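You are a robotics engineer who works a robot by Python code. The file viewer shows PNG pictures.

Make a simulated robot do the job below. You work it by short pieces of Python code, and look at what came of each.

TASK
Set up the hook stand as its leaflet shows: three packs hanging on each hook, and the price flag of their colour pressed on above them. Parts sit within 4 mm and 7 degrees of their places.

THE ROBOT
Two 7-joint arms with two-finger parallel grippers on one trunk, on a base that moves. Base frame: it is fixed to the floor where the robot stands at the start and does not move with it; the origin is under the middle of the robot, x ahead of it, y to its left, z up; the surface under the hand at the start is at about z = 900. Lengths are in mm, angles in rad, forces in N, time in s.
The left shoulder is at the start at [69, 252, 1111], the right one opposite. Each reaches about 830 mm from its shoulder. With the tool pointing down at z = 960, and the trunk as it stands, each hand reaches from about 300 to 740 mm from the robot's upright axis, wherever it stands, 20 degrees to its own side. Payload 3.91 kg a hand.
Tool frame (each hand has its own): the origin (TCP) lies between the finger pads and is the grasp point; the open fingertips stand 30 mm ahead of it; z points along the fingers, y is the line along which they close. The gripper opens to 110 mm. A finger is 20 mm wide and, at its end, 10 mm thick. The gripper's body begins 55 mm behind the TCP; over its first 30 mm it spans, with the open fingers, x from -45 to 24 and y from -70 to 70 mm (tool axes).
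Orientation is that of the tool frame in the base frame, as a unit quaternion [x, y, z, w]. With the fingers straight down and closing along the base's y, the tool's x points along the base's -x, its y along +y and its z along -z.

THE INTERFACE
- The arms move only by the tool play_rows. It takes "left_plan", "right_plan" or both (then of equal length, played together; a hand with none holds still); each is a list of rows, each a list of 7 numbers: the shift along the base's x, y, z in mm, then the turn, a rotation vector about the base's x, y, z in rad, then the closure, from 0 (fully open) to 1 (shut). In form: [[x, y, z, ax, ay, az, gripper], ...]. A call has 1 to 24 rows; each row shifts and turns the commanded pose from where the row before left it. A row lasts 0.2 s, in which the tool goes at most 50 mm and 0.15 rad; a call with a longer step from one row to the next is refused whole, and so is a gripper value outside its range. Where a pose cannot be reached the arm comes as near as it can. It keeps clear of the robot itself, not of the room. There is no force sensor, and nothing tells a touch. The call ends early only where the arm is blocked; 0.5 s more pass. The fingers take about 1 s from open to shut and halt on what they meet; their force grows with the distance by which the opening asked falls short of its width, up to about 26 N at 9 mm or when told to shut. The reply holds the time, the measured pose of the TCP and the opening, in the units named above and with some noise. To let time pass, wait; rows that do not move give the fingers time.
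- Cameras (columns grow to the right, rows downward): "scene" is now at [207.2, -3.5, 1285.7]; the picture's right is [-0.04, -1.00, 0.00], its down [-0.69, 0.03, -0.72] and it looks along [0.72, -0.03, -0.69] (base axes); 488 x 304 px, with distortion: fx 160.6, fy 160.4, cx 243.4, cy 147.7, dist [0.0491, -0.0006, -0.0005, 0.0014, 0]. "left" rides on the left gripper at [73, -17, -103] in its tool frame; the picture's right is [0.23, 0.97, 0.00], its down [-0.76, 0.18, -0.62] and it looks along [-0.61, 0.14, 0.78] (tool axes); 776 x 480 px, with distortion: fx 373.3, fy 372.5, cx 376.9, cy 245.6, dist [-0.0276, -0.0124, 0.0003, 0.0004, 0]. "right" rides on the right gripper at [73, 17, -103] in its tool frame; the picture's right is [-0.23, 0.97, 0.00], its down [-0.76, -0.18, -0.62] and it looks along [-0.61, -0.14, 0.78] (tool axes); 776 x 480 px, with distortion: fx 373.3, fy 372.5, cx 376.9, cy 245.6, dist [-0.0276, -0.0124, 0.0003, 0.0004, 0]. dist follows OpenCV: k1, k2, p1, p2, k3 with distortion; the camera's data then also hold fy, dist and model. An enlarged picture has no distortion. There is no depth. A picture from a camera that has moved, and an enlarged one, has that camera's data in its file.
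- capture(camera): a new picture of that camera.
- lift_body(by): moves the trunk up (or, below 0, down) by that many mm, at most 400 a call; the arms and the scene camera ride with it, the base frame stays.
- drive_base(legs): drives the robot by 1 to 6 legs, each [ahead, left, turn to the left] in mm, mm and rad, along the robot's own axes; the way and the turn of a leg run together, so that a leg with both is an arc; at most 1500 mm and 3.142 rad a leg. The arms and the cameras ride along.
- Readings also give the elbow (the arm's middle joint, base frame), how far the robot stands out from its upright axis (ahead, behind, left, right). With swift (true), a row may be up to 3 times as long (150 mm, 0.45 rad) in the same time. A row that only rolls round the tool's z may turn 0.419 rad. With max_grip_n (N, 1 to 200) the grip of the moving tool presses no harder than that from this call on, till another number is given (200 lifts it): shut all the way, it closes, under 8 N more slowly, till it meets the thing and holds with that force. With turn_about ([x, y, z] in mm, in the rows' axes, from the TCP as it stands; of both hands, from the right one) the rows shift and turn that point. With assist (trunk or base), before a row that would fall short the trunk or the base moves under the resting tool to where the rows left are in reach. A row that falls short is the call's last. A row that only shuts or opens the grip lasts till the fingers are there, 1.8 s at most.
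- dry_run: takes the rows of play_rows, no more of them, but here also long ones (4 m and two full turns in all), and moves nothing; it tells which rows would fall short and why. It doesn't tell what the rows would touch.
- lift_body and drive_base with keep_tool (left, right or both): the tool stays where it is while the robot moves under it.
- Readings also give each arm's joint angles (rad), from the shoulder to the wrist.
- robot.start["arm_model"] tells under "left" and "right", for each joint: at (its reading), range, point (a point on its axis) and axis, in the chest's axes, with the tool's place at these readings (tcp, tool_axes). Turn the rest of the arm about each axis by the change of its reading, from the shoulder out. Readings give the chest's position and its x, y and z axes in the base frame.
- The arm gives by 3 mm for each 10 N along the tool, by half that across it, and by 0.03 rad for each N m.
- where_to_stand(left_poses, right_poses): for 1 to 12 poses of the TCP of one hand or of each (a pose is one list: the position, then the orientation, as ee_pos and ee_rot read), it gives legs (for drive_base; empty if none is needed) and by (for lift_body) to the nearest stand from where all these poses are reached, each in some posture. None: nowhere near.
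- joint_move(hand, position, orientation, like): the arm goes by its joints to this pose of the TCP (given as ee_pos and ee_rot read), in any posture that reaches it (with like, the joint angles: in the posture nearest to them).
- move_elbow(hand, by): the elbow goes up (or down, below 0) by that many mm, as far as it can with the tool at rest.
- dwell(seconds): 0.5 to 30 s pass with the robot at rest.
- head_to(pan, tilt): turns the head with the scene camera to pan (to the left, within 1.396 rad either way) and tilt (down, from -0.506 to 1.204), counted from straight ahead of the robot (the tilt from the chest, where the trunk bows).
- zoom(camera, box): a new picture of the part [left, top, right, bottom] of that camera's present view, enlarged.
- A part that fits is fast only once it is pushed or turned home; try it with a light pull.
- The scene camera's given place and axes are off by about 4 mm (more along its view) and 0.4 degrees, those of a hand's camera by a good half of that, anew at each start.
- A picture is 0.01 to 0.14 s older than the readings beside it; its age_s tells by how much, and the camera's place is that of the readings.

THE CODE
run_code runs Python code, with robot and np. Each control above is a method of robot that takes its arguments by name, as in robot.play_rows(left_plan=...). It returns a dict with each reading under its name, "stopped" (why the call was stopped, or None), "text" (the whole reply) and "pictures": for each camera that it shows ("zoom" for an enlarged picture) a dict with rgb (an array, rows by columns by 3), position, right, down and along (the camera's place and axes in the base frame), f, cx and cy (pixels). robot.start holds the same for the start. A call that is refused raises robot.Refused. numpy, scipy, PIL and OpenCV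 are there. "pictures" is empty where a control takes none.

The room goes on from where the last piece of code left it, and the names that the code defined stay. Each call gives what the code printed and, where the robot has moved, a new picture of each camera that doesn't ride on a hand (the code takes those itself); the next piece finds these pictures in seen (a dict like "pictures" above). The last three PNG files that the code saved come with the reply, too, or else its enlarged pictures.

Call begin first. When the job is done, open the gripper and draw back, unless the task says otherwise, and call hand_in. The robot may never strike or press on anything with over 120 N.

Request:
begin()

```text
The code runs in /workdir/runs/start0.
time_s: 0.0
left_ee_pos: [420.1, 102.1, 1279.1]
left_ee_rot: [0.0, 1.0, 0.0, 0.0]
left_finger_gap: 110.0
left_joint angles: [2.782, 0.387, -1.436, 1.431, 2.22, -2.011, 1.241]
left_elbow: [309.8, 348.4, 1321.4]
right_ee_pos: [285.4, -229.1, 1248.3]
right_ee_rot: [0.0, 1.0, 0.0, 0.001]
right_finger_gap: 110.3
right_joint angles: [0.463, 2.377, 0.892, 2.016, -0.494, 1.723, -2.19]
right_elbow: [97.7, -466.9, 1368.2]
trunk travel left (down, up): [-375.0, 139.0]
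robot x, y, heading: [-0.9, 2.3, 0.003]
stands out: [467.0, 300.0, 421.0, 543.0]
chest position: [50.7, -0.2, 1119.9]
chest axes: [[0.8749, 0.0, -0.4843], [0.0, 1.0, 0.0], [0.4843, 0.0, 0.8749]]
head pan, tilt: [-0.04, 0.763]
at 0 s; pictures: scene
```

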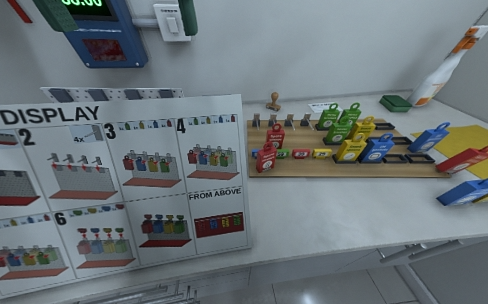

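```python
from PIL import Image
import cv2, json
print(robot.start.keys())
print({k:v for k,v in robot.start.items() if k not in ('pictures','text')})
def save(p,name):
    Image.fromarray(p['rgb']).save(name)
r=robot.zoom(camera='scene',box=[0,85,260,290]); print(r['text']); save(r['pictures']['zoom'],'z1.png')
r=robot.zoom(camera='scene',box=[240,80,488,230]); save(r['pictures']['zoom'],'z2.png')
r=robot.capture(camera='left'); save(r['pictures']['left'],'l.png')
```

```text
dict_keys(['stopped', 'text', 'time_s', 'left_ee_pos', 'left_ee_rot', 'left_finger_gap', 'left_joint angles', 'left_elbow', 'right_ee_pos', 'right_ee_rot', 'right_finger_gap', 'right_joint angles', 'right_elbow', 'trunk travel left (down, up)', 'robot x, y, heading', 'stands out', 'chest position', 'chest axes', 'head pan, tilt', 'pictures', 'arm_model'])
{'stopped': None, 'time_s': 0.0, 'left_ee_pos': [420.1, 102.1, 1279.1], 'left_ee_rot': [0.0, 1.0, 0.0, 0.0], 'left_finger_gap': 110.0, 'left_joint angles': [2.782, 0.387, -1.436, 1.431, 2.22, -2.011, 1.241], 'left_elbow': [309.8, 348.4, 1321.4], 'right_ee_pos': [285.4, -229.1, 1248.3], 'right_ee_rot': [0.0, 1.0, 0.0, 0.001], 'right_finger_gap': 110.3, 'right_joint angles': [0.463, 2.377, 0.892, 2.016, -0.494, 1.723, -2.19], 'right_elbow': [97.7, -466.9, 1368.2], 'trunk travel left (down, up)': [-375.0, 139.0], 'robot x, y, heading': [-0.9, 2.3, 0.003], 'stands out': [467.0, 300.0, 421.0, 543.0], 'chest position': [50.7, -0.2, 1119.9], 'chest axes': [[0.8749, 0.0, -0.4843], [0.0, 1.0, 0.0], [0.4843, 0.0, 0.8749]], 'head pan, tilt': [-0.04, 0.763], 'arm_model': {'left': {'at': [2.78188, 0.38816, -1.43571, 1.43169, 2.21919, -2.0101, 1.24041], 'range': [[-1.15192, 2.96706], [-0.40143, 2.56563], [-2.56563, 2.56563], [0.03491, 2.51327], [-2.86234, 2.86234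], [-2.00713, 2.00713], [-3.00197, 3.00197]], 'point': [[20.0, 182.0, 0.0], [20.0, 252.0, 0.0], [52.5, 289.8, 86.5], [128.6, 350.4, 300.3], [143.3, 281.4, 375.0], [154.0, 102.6, 482.5], [180.6, 102.5, 434.3]], 'axis': [[0.0, -1.0, 0.0], [-0.936, 0.0, 0.352], [-0.3259, -0.3784, -0.8664], [0.9454, -0.1246, -0.3011], [-0.0511, 0.8559, -0.5146], [-0.8275, -0.3248, -0.458], [-0.4843, 0.0003, 0.8749]], 'slides': [False, False, False, False, False, False, False], 'tcp': [246.0, 102.5, 316.2], 'tool_axes': [[-0.8749, -0.0004, -0.4843], [-0.0002, 1.0, -0.0004], [0.4843, -0.0003, -0.8749]]}, 'right': {'at': [0.46199, 2.37644, 0.89256, 2.01568, -0.49323, 1.72281, -2.18969], 'range': [[-1.15192, 2.96706], [-0.40143, 2.56563], [-2.56563, 2.56563], [0.03491, 2.51327], [-2.86234, 2.86234], [-2.00713, 2.00713], [-3.00197, 3.00197]], 'point': [[20.0, -182.0, 0.0], [20.0, -252.0, 0.0], [-12.1, -321.1, 64.5], [-77.4, -465.6, 237.8], [-39.8, -398.0, 305.4], [49.7, -229.8, 391.2], [76.3, -229.8, 343.1]], 'axis': [[0.0, -1.0, 0.0], [-0.8952, 0.0, -0.4457], [-0.3215, -0.6926, 0.6457], [-0.8907, 0.4526, 0.0419], [0.4283, 0.8051, 0.4104], [-0.7126, 0.5802, -0.3944], [0.4844, 0.0002, -0.8749]], 'slides': [False, False, False, False, False, False, False], 'tcp': [141.7, -229.8, 224.9], 'tool_axes': [[-0.8749, 0.0001, -0.4844], [0.0, 1.0, 0.0002], [0.4844, 0.0002, -0.8749]]}}}
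1.54 times; it has an f, cx and cy of its own
at 0 s; pictures: z1.png, z2.png, l.png
```

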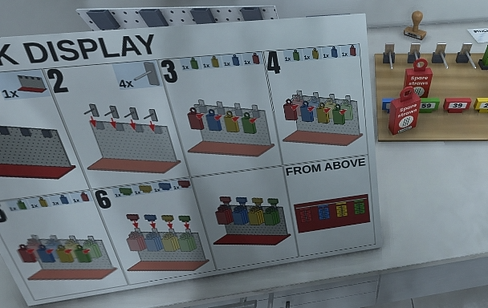

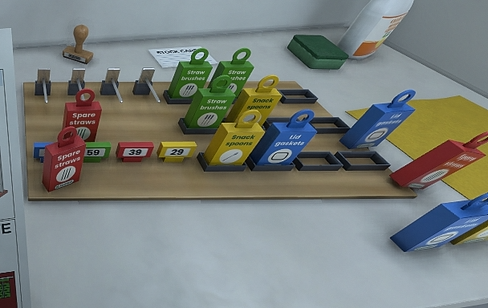

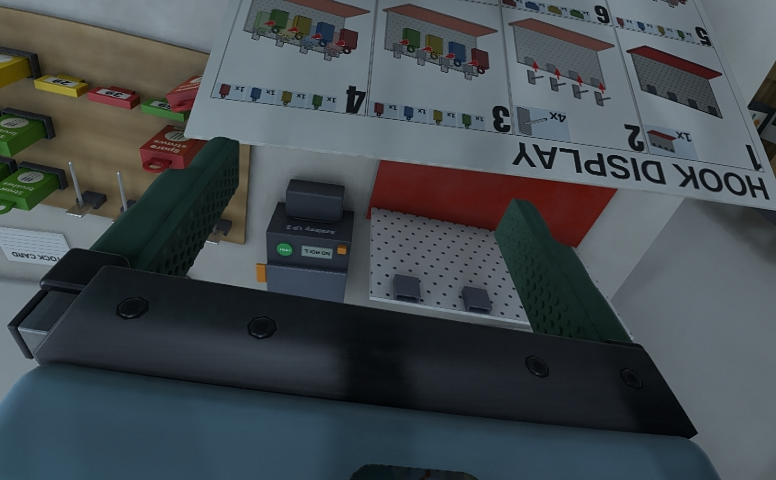

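```python
r=robot.head_to(pan=0.55,tilt=0.76); print(r['text'])
r=robot.capture(camera='scene'); p=r['pictures']['scene']; 
Image.fromarray(p['rgb']).resize((1464,912),Image.LANCZOS).save('s.png')
r=robot.capture(camera='right'); save(r['pictures']['right'],'r.png')
```

```text
time_s: 1.4
left_ee_pos: [420.1, 102.1, 1279.1]
left_ee_rot: [0.0, 1.0, 0.0, 0.0]
left_finger_gap: 110.0
left_joint angles: [2.782, 0.387, -1.436, 1.431, 2.22, -2.011, 1.241]
left_elbow: [309.8, 348.4, 1321.4]
right_ee_pos: [285.4, -229.1, 1248.3]
right_ee_rot: [0.0, 1.0, 0.0, 0.001]
right_finger_gap: 110.3
right_joint angles: [0.463, 2.377, 0.892, 2.016, -0.494, 1.723, -2.19]
right_elbow: [97.7, -466.9, 1368.2]
trunk travel left (down, up): [-375.0, 139.0]
robot x, y, heading: [-0.9, 2.3, 0.003]
stands out: [467.0, 300.0, 421.0, 543.0]
chest position: [50.7, -0.2, 1119.9]
chest axes: [[0.8749, 0.0, -0.4843], [0.0, 1.0, 0.0], [0.4843, 0.0, 0.8749]]
head pan, tilt: [0.55, 0.759]
at 1 s; pictures: scene, s.png, r.png
```

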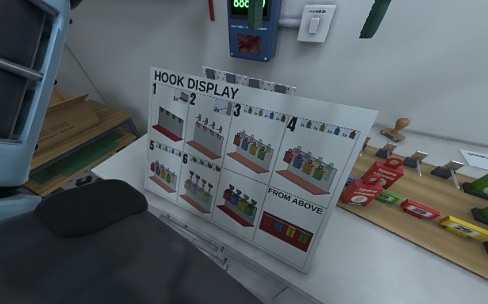

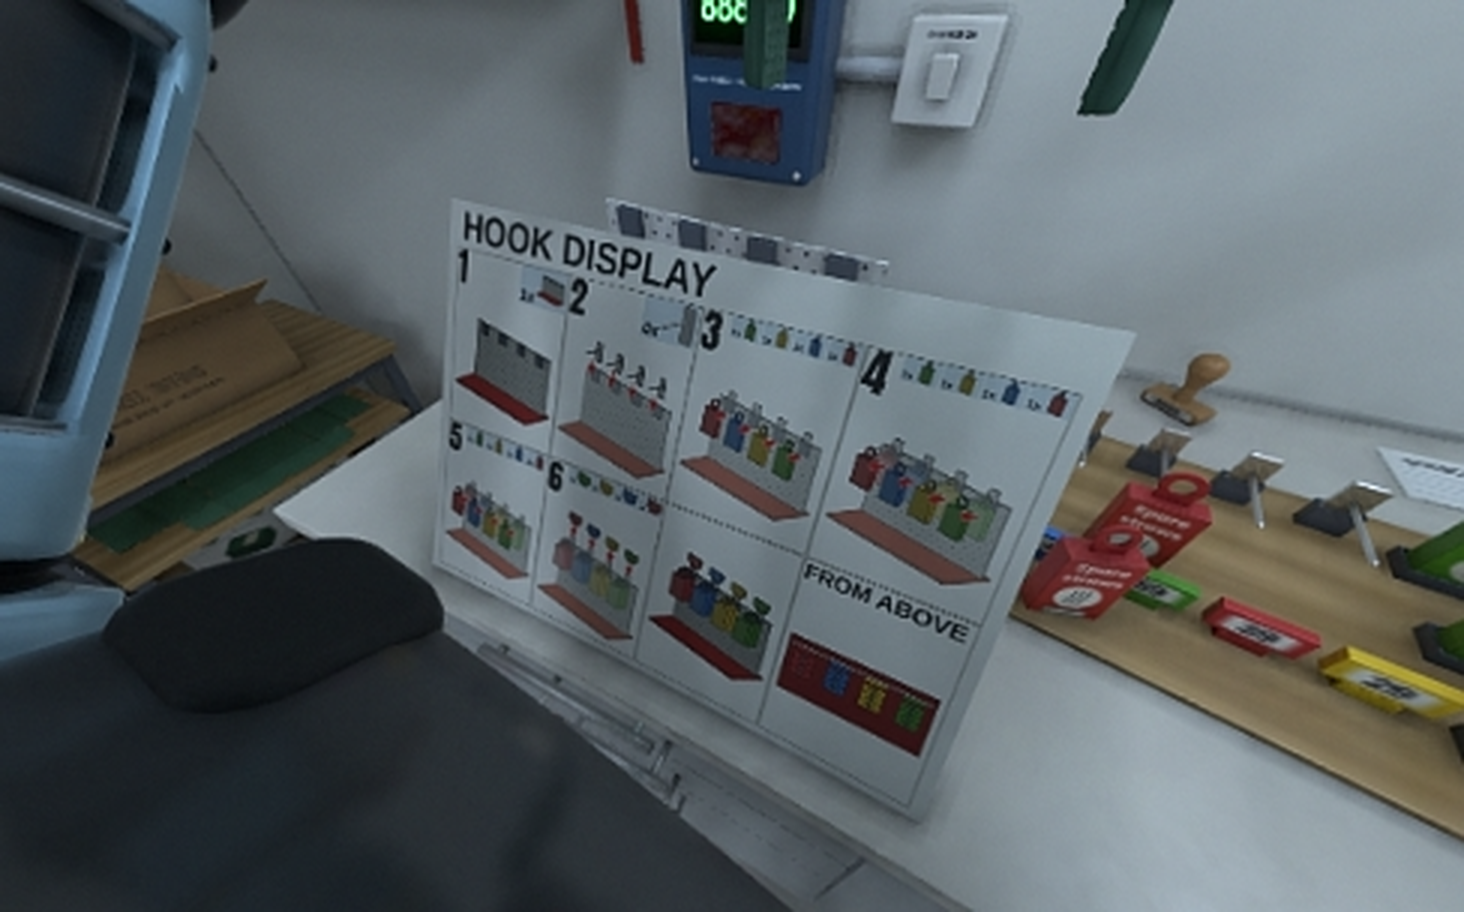

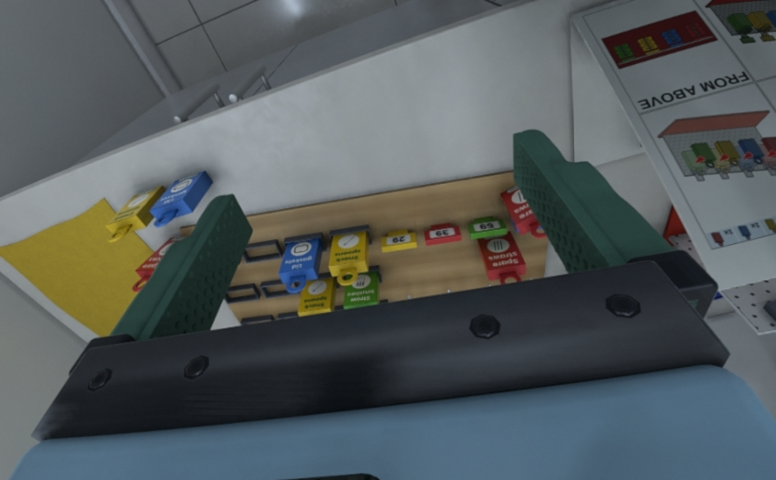

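```python
def zoom(cam,box,name,scale=2):
    r=robot.zoom(camera=cam,box=box); p=r['pictures']['zoom']
    im=Image.fromarray(p['rgb']); im=im.resize((im.width*scale,im.height*scale),Image.LANCZOS); im.save(name); return p
p=zoom('scene',[145,75,240,165],'z1.png',3)
p=zoom('scene',[220,100,370,200],'z2.png',3)
p=zoom('scene',[175,150,325,260],'z3.png',3)
```

```text
at 1 s; pictures: z1.png, z2.png, z3.png
```

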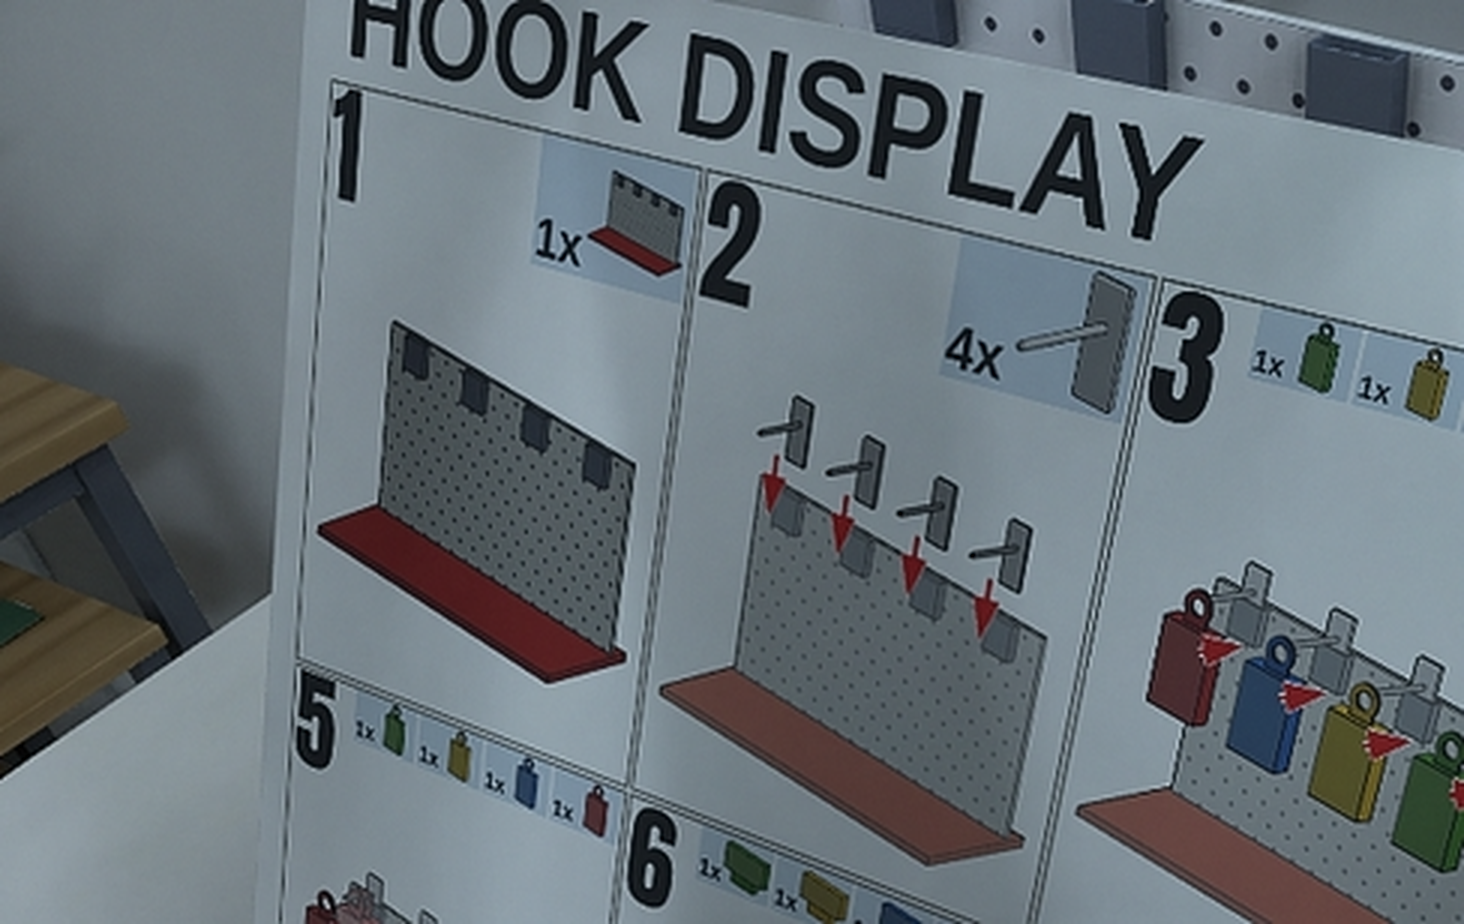

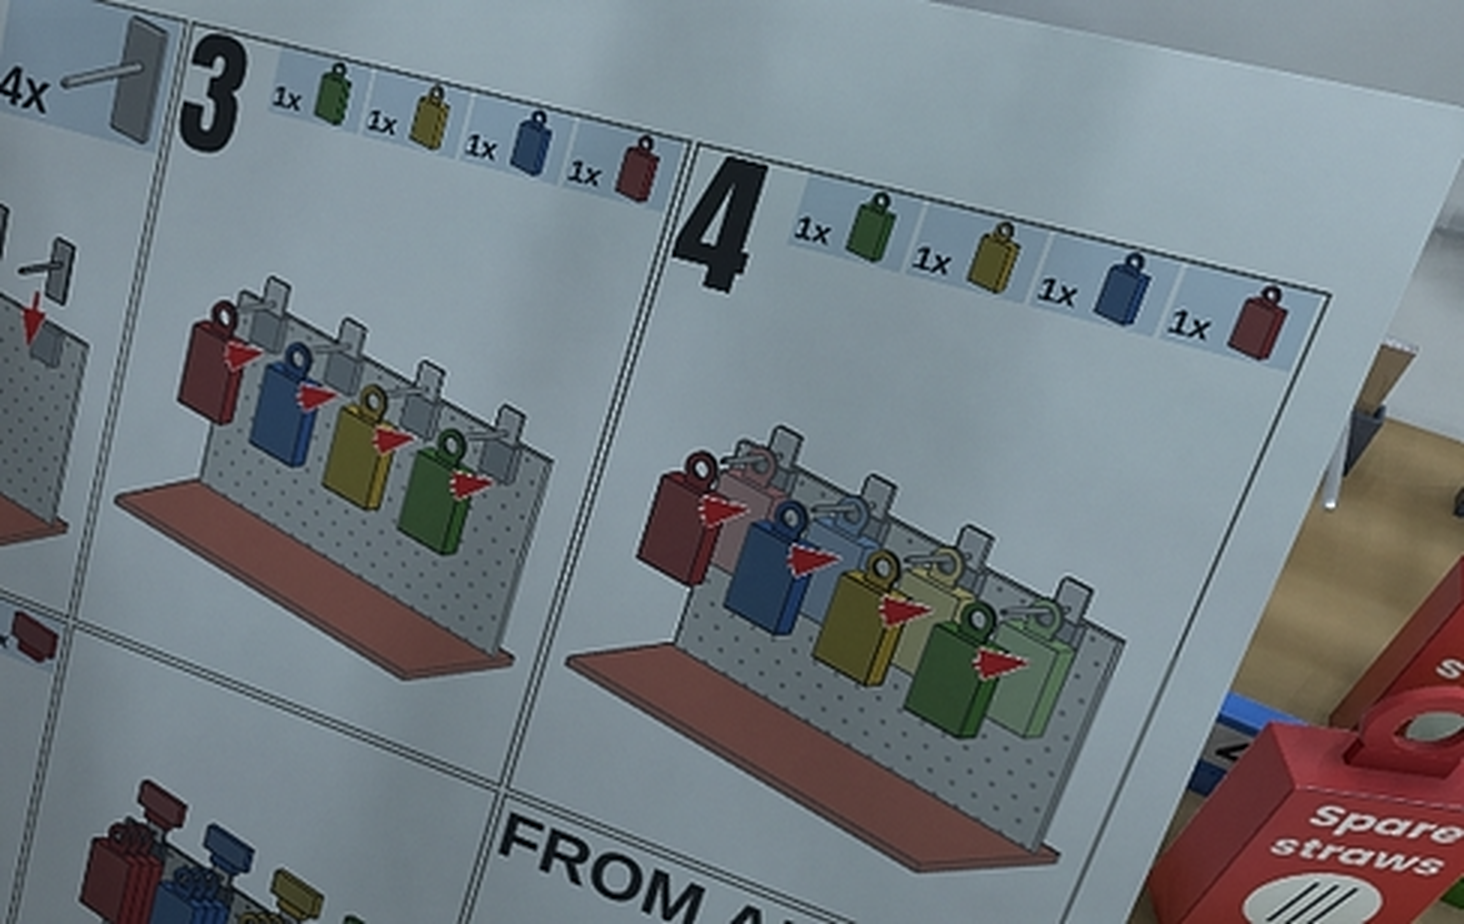

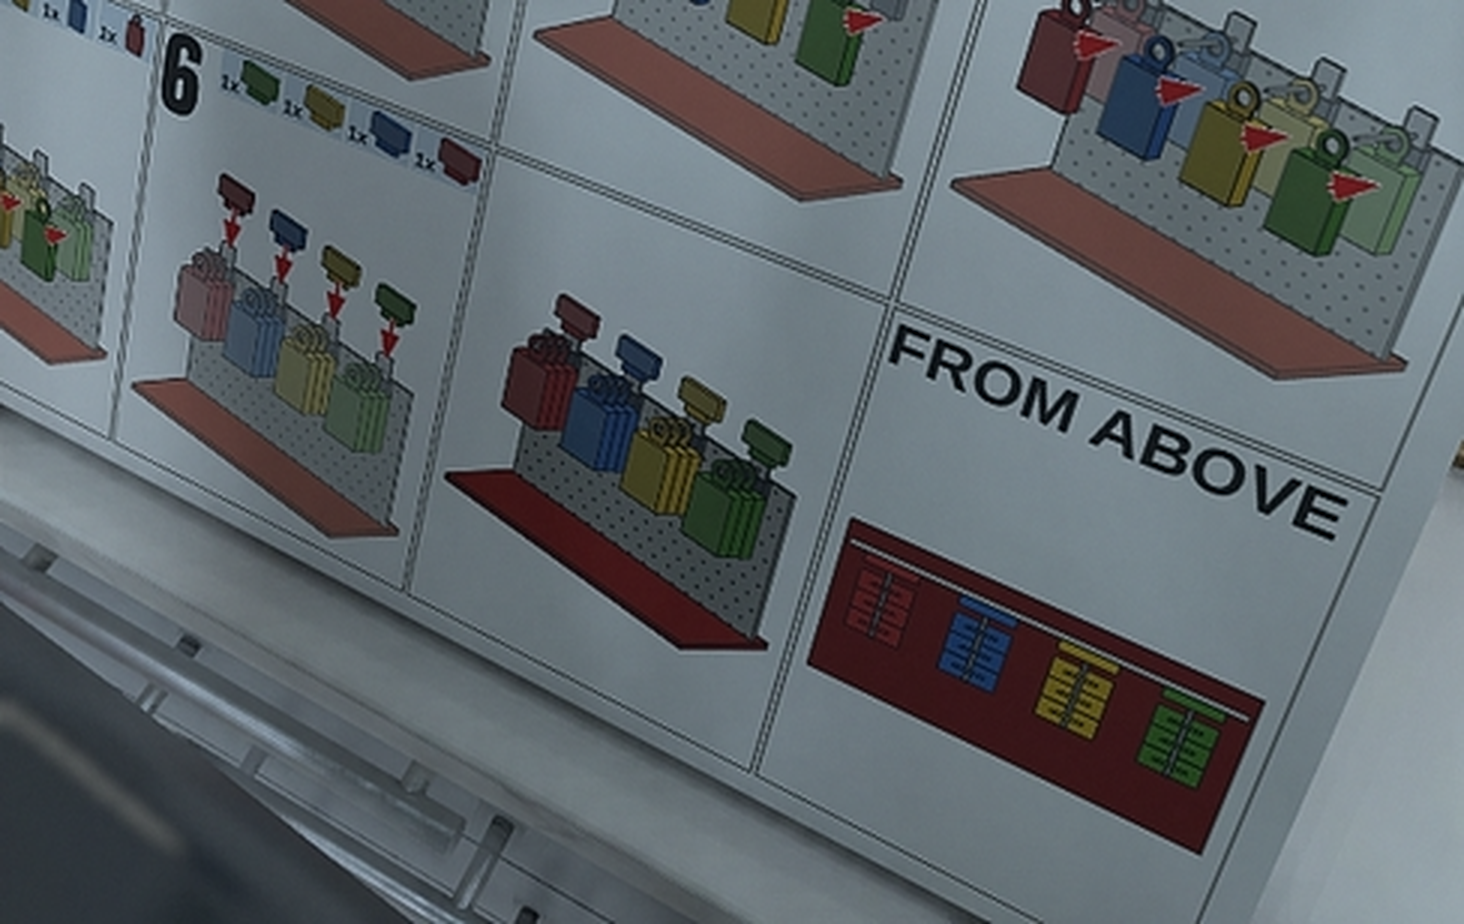

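```python
p=zoom('scene',[252,200,320,256],'z1.png',3)
p=zoom('scene',[212,172,268,224],'z2.png',3)
p=zoom('scene',[142,135,222,215],'z3.png',3)
```

```text
at 1 s; pictures: z1.png, z2.png, z3.png
```

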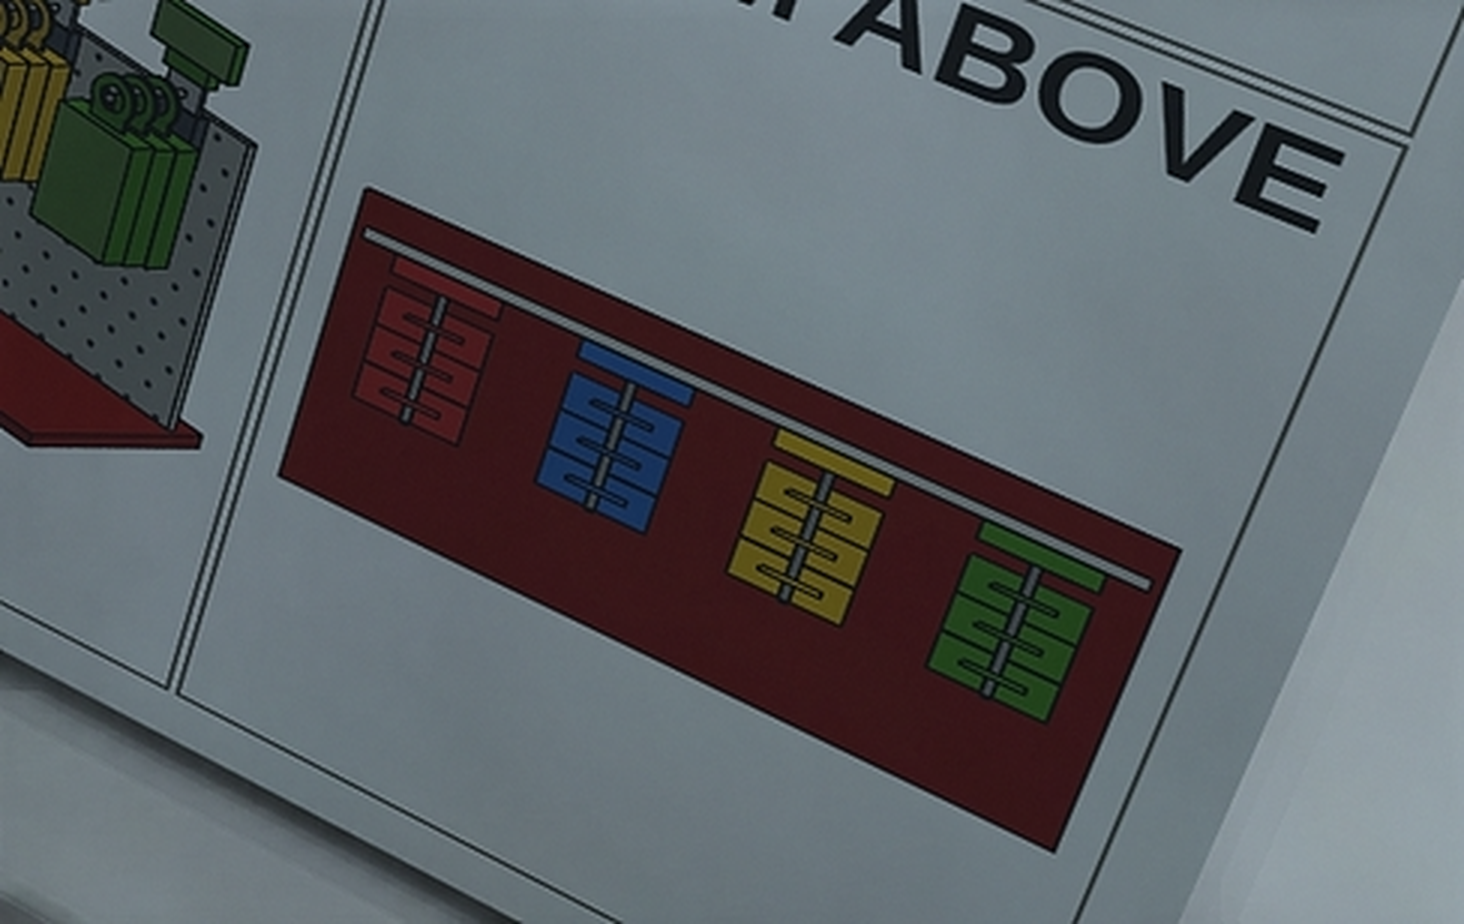

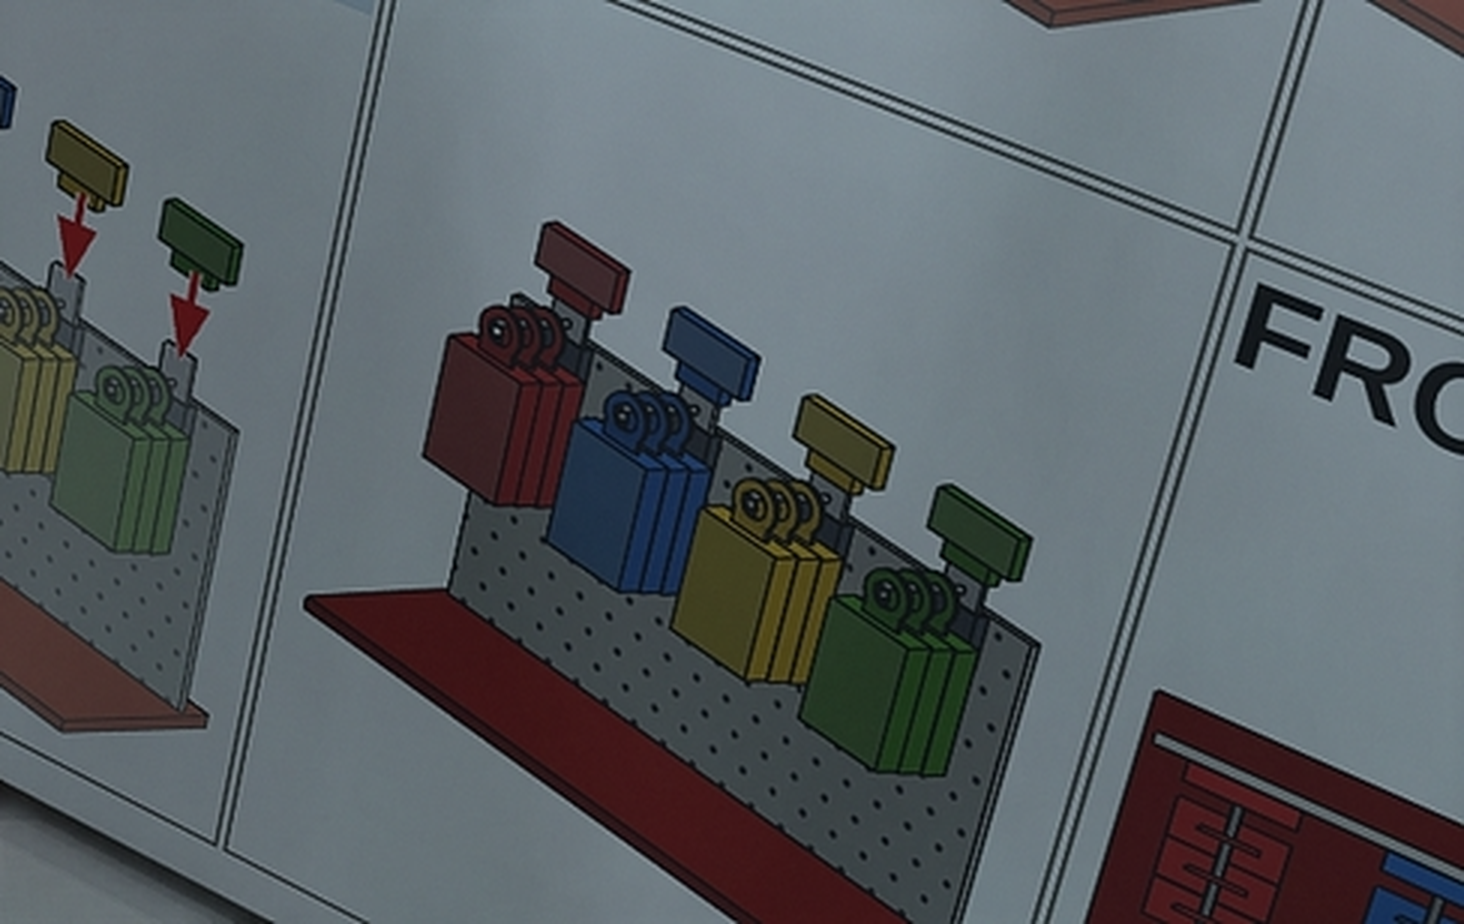

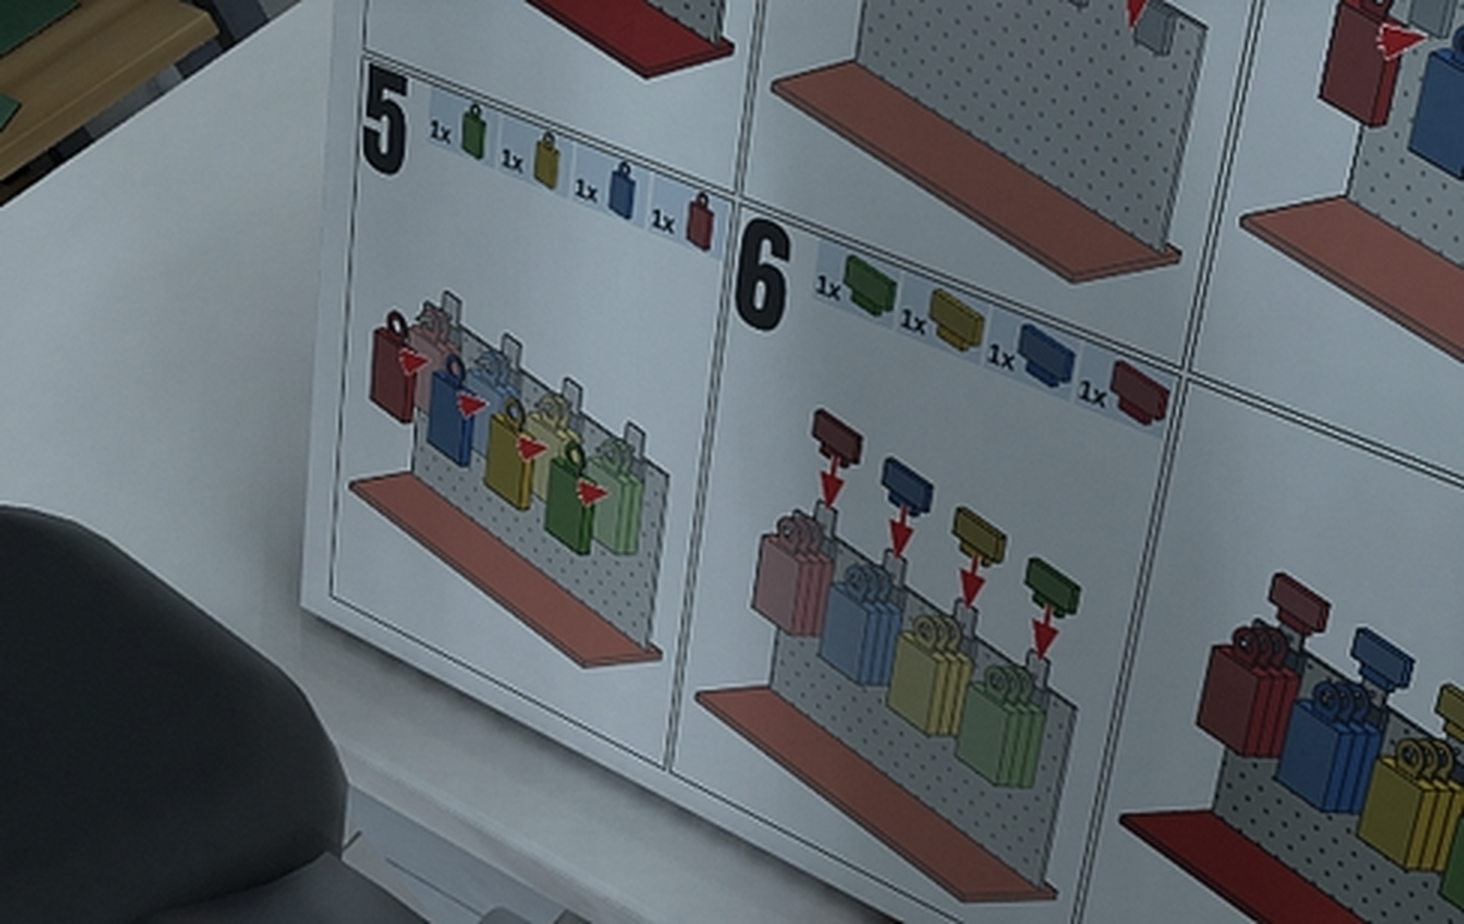

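```python
r=robot.head_to(pan=-0.55,tilt=0.7)
r=robot.capture(camera='scene'); p=r['pictures']['scene']; 
print({k:v for k,v in p.items() if k!='rgb'})
Image.fromarray(p['rgb']).resize((1464,912),Image.LANCZOS).save('s.png')
S0=p
za=zoom('scene',[140,90,290,190],'z1.png',3)
zb=zoom('scene',[240,110,400,220],'z2.png',3)
print({k:v for k,v in za.items() if k!='rgb'})
```

```text
{'position': array([ 197.2,  -44.8, 1290.8]), 'right': array([-0.5211, -0.8535,  0.    ]), 'down': array([-0.5507,  0.3363, -0.7639]), 'along': array([ 0.652 , -0.3981, -0.6453]), 'f': 160.6, 'cx': 243.4, 'cy': 147.7, 'fy': 160.4, 'dist': array([ 0.0491, -0.0006, -0.0005,  0.0014,  0.    ]), 'model': 'radial', 'age_s': 0.035}
{'position': array([ 197.2,  -44.8, 1290.8]), 'right': array([-0.5211, -0.8535,  0.    ]), 'down': array([-0.5507,  0.3363, -0.7639]), 'along': array([ 0.652 , -0.3981, -0.6453]), 'f': 497.6, 'cx': 329.6, 'cy': 177.4, 'age_s': 0.035}
at 4 s; pictures: scene, s.png, z1.png, z2.png
```

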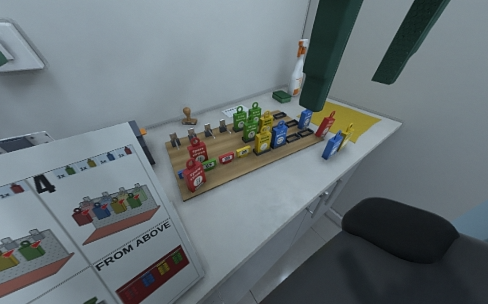

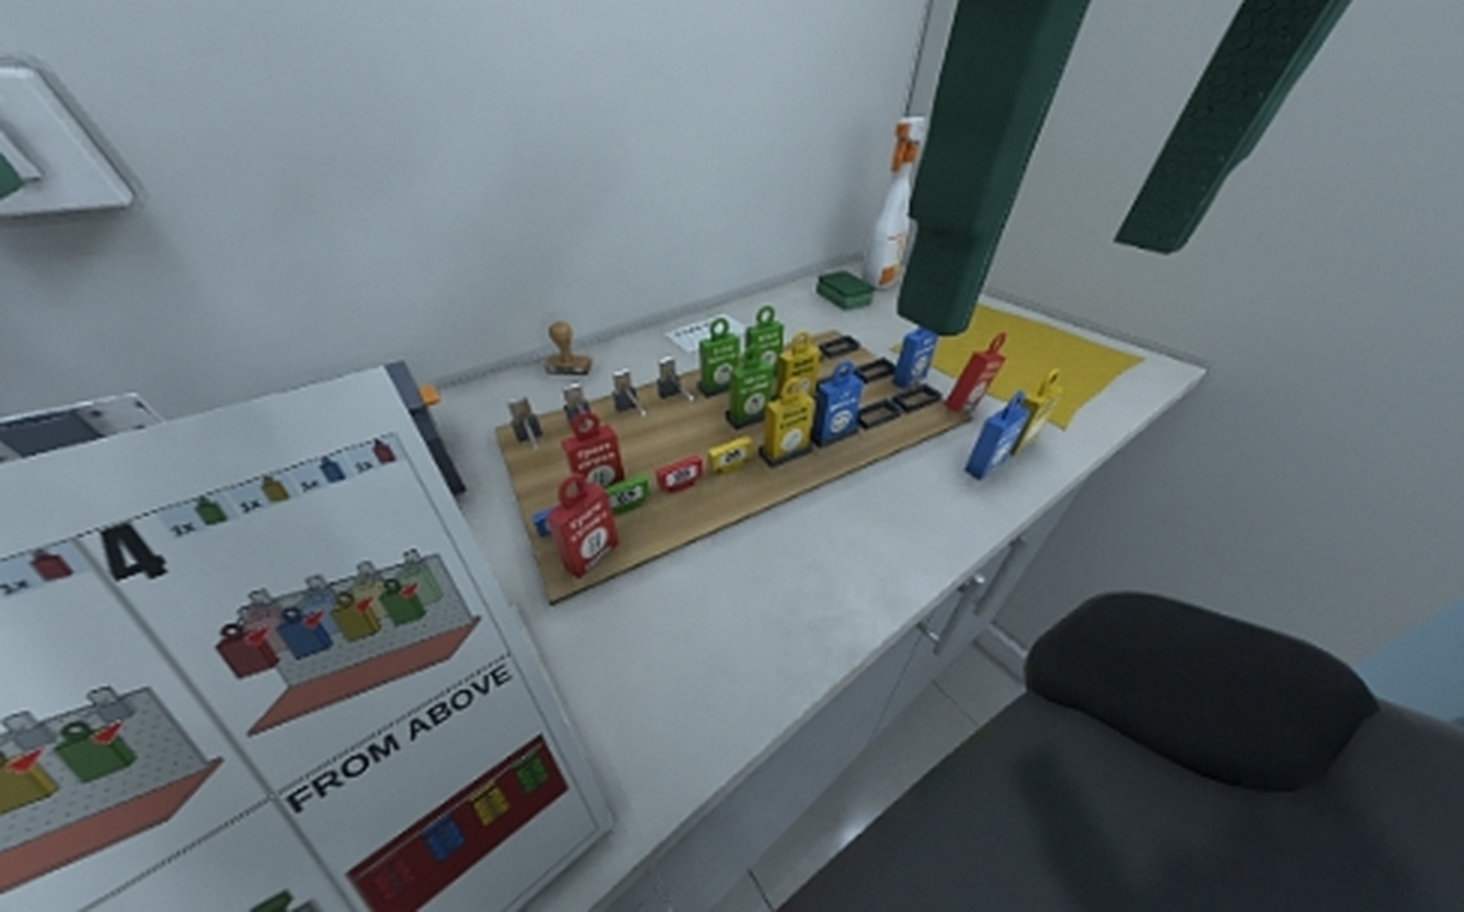

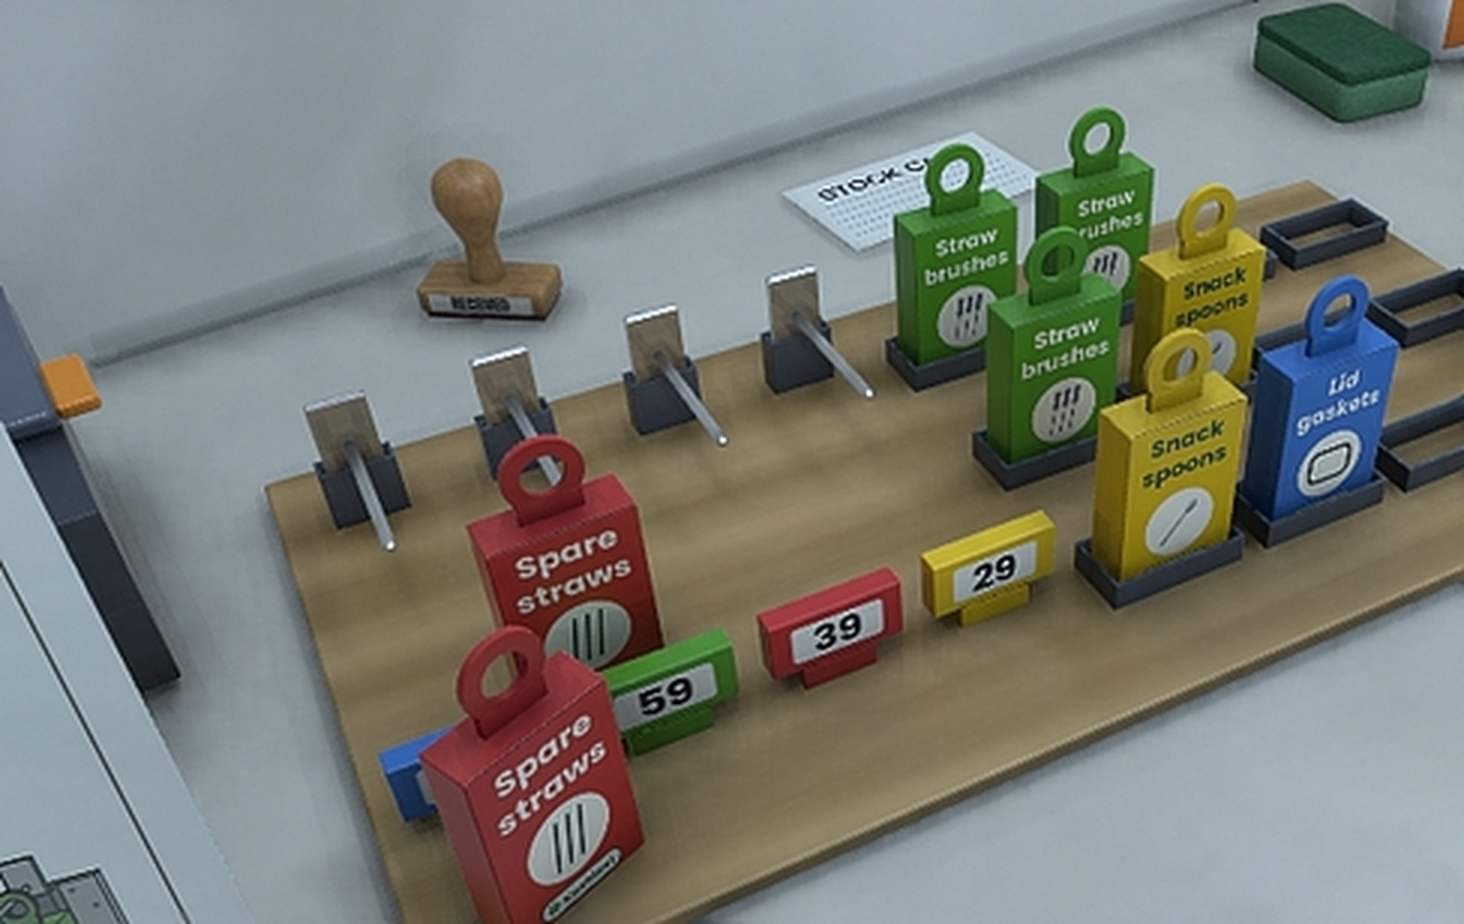

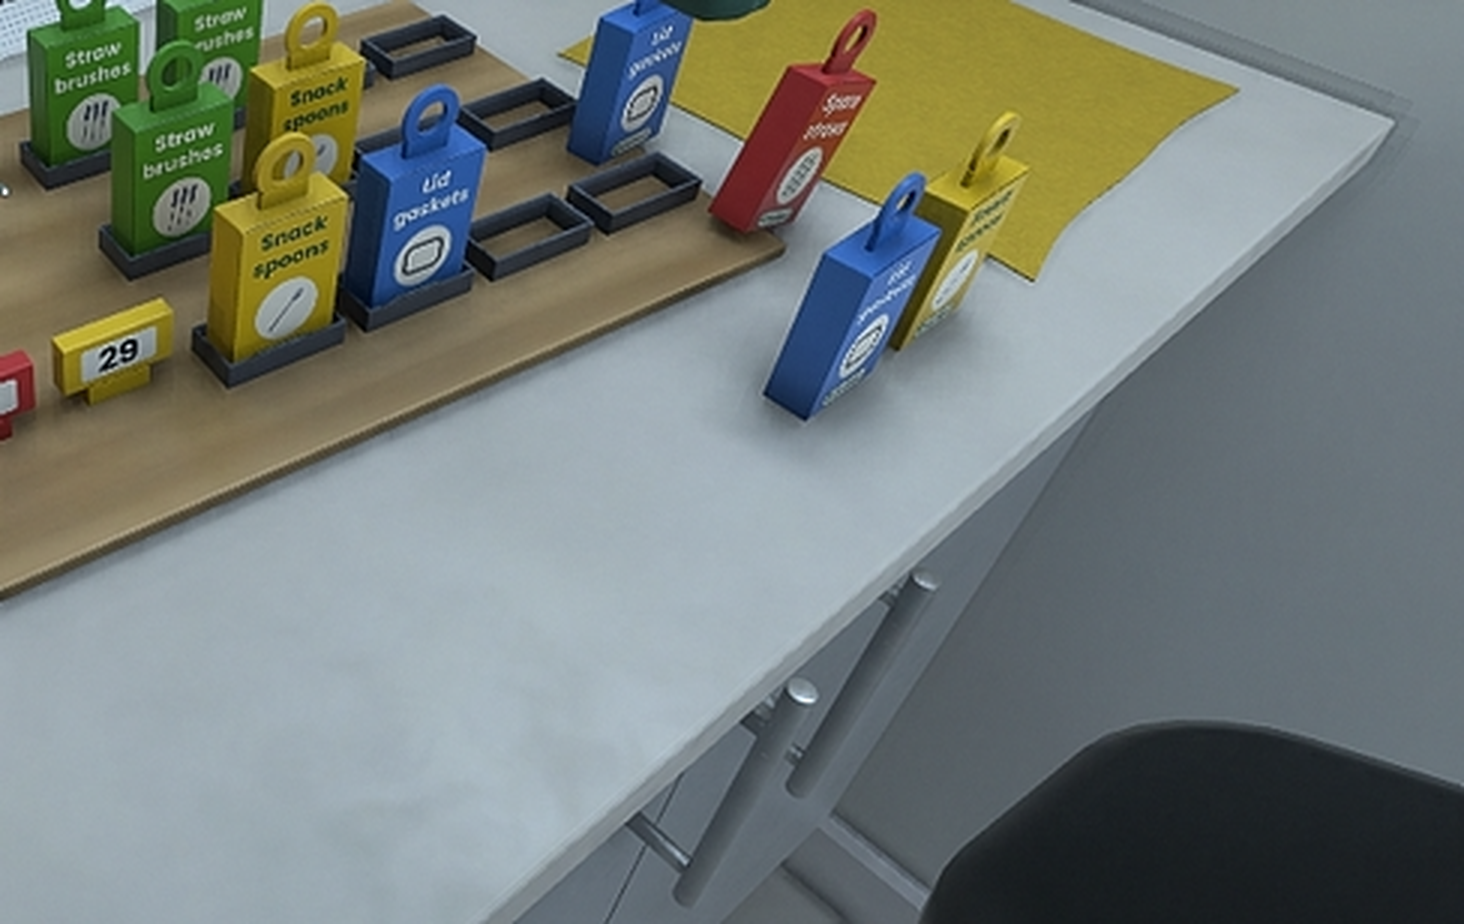

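```python
from scipy.spatial.transform import Rotation as Rot
np.set_printoptions(precision=1,suppress=True,linewidth=160)
def Kmat(p):
    return np.array([[p['f'],0,p['cx']],[0,p.get('fy',p['f']),p['cy']],[0,0,1.]])
def camR(p):
    R=np.array([p['right'],p['down'],p['along']],float).T
    U,S,Vt=np.linalg.svd(R); return U@Vt
def ray(p,uv):
    uv=np.array(uv,float).reshape(-1,1,2)
    d=p.get('dist',None)
    n=cv2.undistortPoints(uv,Kmat(p),None if d is None else np.array(d,float)).reshape(-1,2)
    v=np.c_[n,np.ones(len(n))]@camR(p).T
    return v/np.linalg.norm(v,axis=1)[:,None]
def onz(p,uv,z):
    v=ray(p,uv); o=np.array(p['position']); return o+v*((z-o[2])/v[:,2])[:,None]
def onplane(p,uv,pt,n):
    v=ray(p,uv); o=np.array(p['position']); return o+v*(((np.array(pt)-o)@n)/(v@n))[:,None]
def proj(p,X):
    X=np.array(X,float).reshape(-1,3); c=(X-np.array(p['position']))@camR(p)
    d=p.get('dist',None)
    uv,_=cv2.projectPoints(c,np.zeros(3),np.zeros(3),Kmat(p),None if d is None else np.array(d,float)); return uv.reshape(-1,2)
def tri(obs):
    A=np.zeros((3,3));b=np.zeros(3)
    for p,uv in obs:
        v=ray(p,uv)[0];M=np.eye(3)-np.outer(v,v);A+=M;b+=M@np.array(p['position'])
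    X=np.linalg.solve(A,b)
    res=[np.linalg.norm(np.cross(X-np.array(p['position']),ray(p,uv)[0])) for p,uv in obs]
    return X,np.array(res)
def scaled(p,s):
    q=dict(p); im=Image.fromarray(p['rgb']); q['rgb']=np.array(im.resize((im.width*s,im.height*s),Image.LANCZOS))
    q['f']=p['f']*s; q['fy']=p.get('fy',p['f'])*s; q['cx']=(p['cx']+.5)*s-.5; q['cy']=(p['cy']+.5)*s-.5; return q
def flip(p):
    q=dict(p); H,W=p['rgb'].shape[:2]; q['rgb']=p['rgb'][::-1,::-1].copy()
    q['right']=-np.array(p['right']); q['down']=-np.array(p['down']); q['cx']=W-1-p['cx']; q['cy']=H-1-p['cy']
    if 'dist' in p:
        d=np.array(p['dist'],float).copy(); d[2:4]*=-1; q['dist']=d
    return q
S0s=scaled(S0,3)
for n,uv in dict(boardFL=(553,601),boardBL=(495,429),boardBR=(835,330),cornerFR=(1208,370),front1=(560,908),front2=(1000,545),wall1=(440,385),wall2=(850,262),leafBR=(612,828)).items():
    print(n,onz(S0s,uv,900)[0])
```

```text
boardFL [488.6 -34.6 900. ]
boardBL [776.9 -41.1 900. ]
boardBR [ 760.2 -599.2  900. ]
cornerFR [ 373.7 -963.   900. ]
front1 [290.3  14.1 900. ]
front2 [ 320.4 -432.3  900. ]
wall1 [923.9   4.1 900. ]
wall2 [ 992.3 -840.7  900. ]
leafBR [308.1 -23.3 900. ]
at 4 s; pictures: none, as the robot has not moved
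```

```python
L0=robot.capture(camera='left')['pictures']['left']
print({k:v for k,v in L0.items() if k!='rgb'})
Sst=robot.start['pictures']['scene']
print('leaf TR',tri([(L0,(186,137)),(Sst,(241,94)),(S0s,(386,365))]))
r=robot.head_to(pan=0.55,tilt=0.5)
S1=robot.capture(camera='scene')['pictures']['scene']; S1s=scaled(S1,3); save(S1s,'s.png')
L0f=scaled(flip(L0),2); save(L0f,'l.png')
```

```text
{'position': array([ 348. ,   85.2, 1380.5]), 'right': array([-0.2,  1. ,  0. ]), 'down': array([0.8, 0.2, 0.6]), 'along': array([ 0.6,  0.1, -0.8]), 'f': 373.3, 'cx': 376.9, 'cy': 245.6, 'fy': 372.5, 'dist': array([-0., -0.,  0.,  0.,  0.]), 'model': 'radial', 'age_s': 0.028}
leaf TR (array([ 460. ,   -9.1, 1165.8]), array([2.1, 0.9, 1.2]))
at 5 s; pictures: scene, s.png, l.png
```

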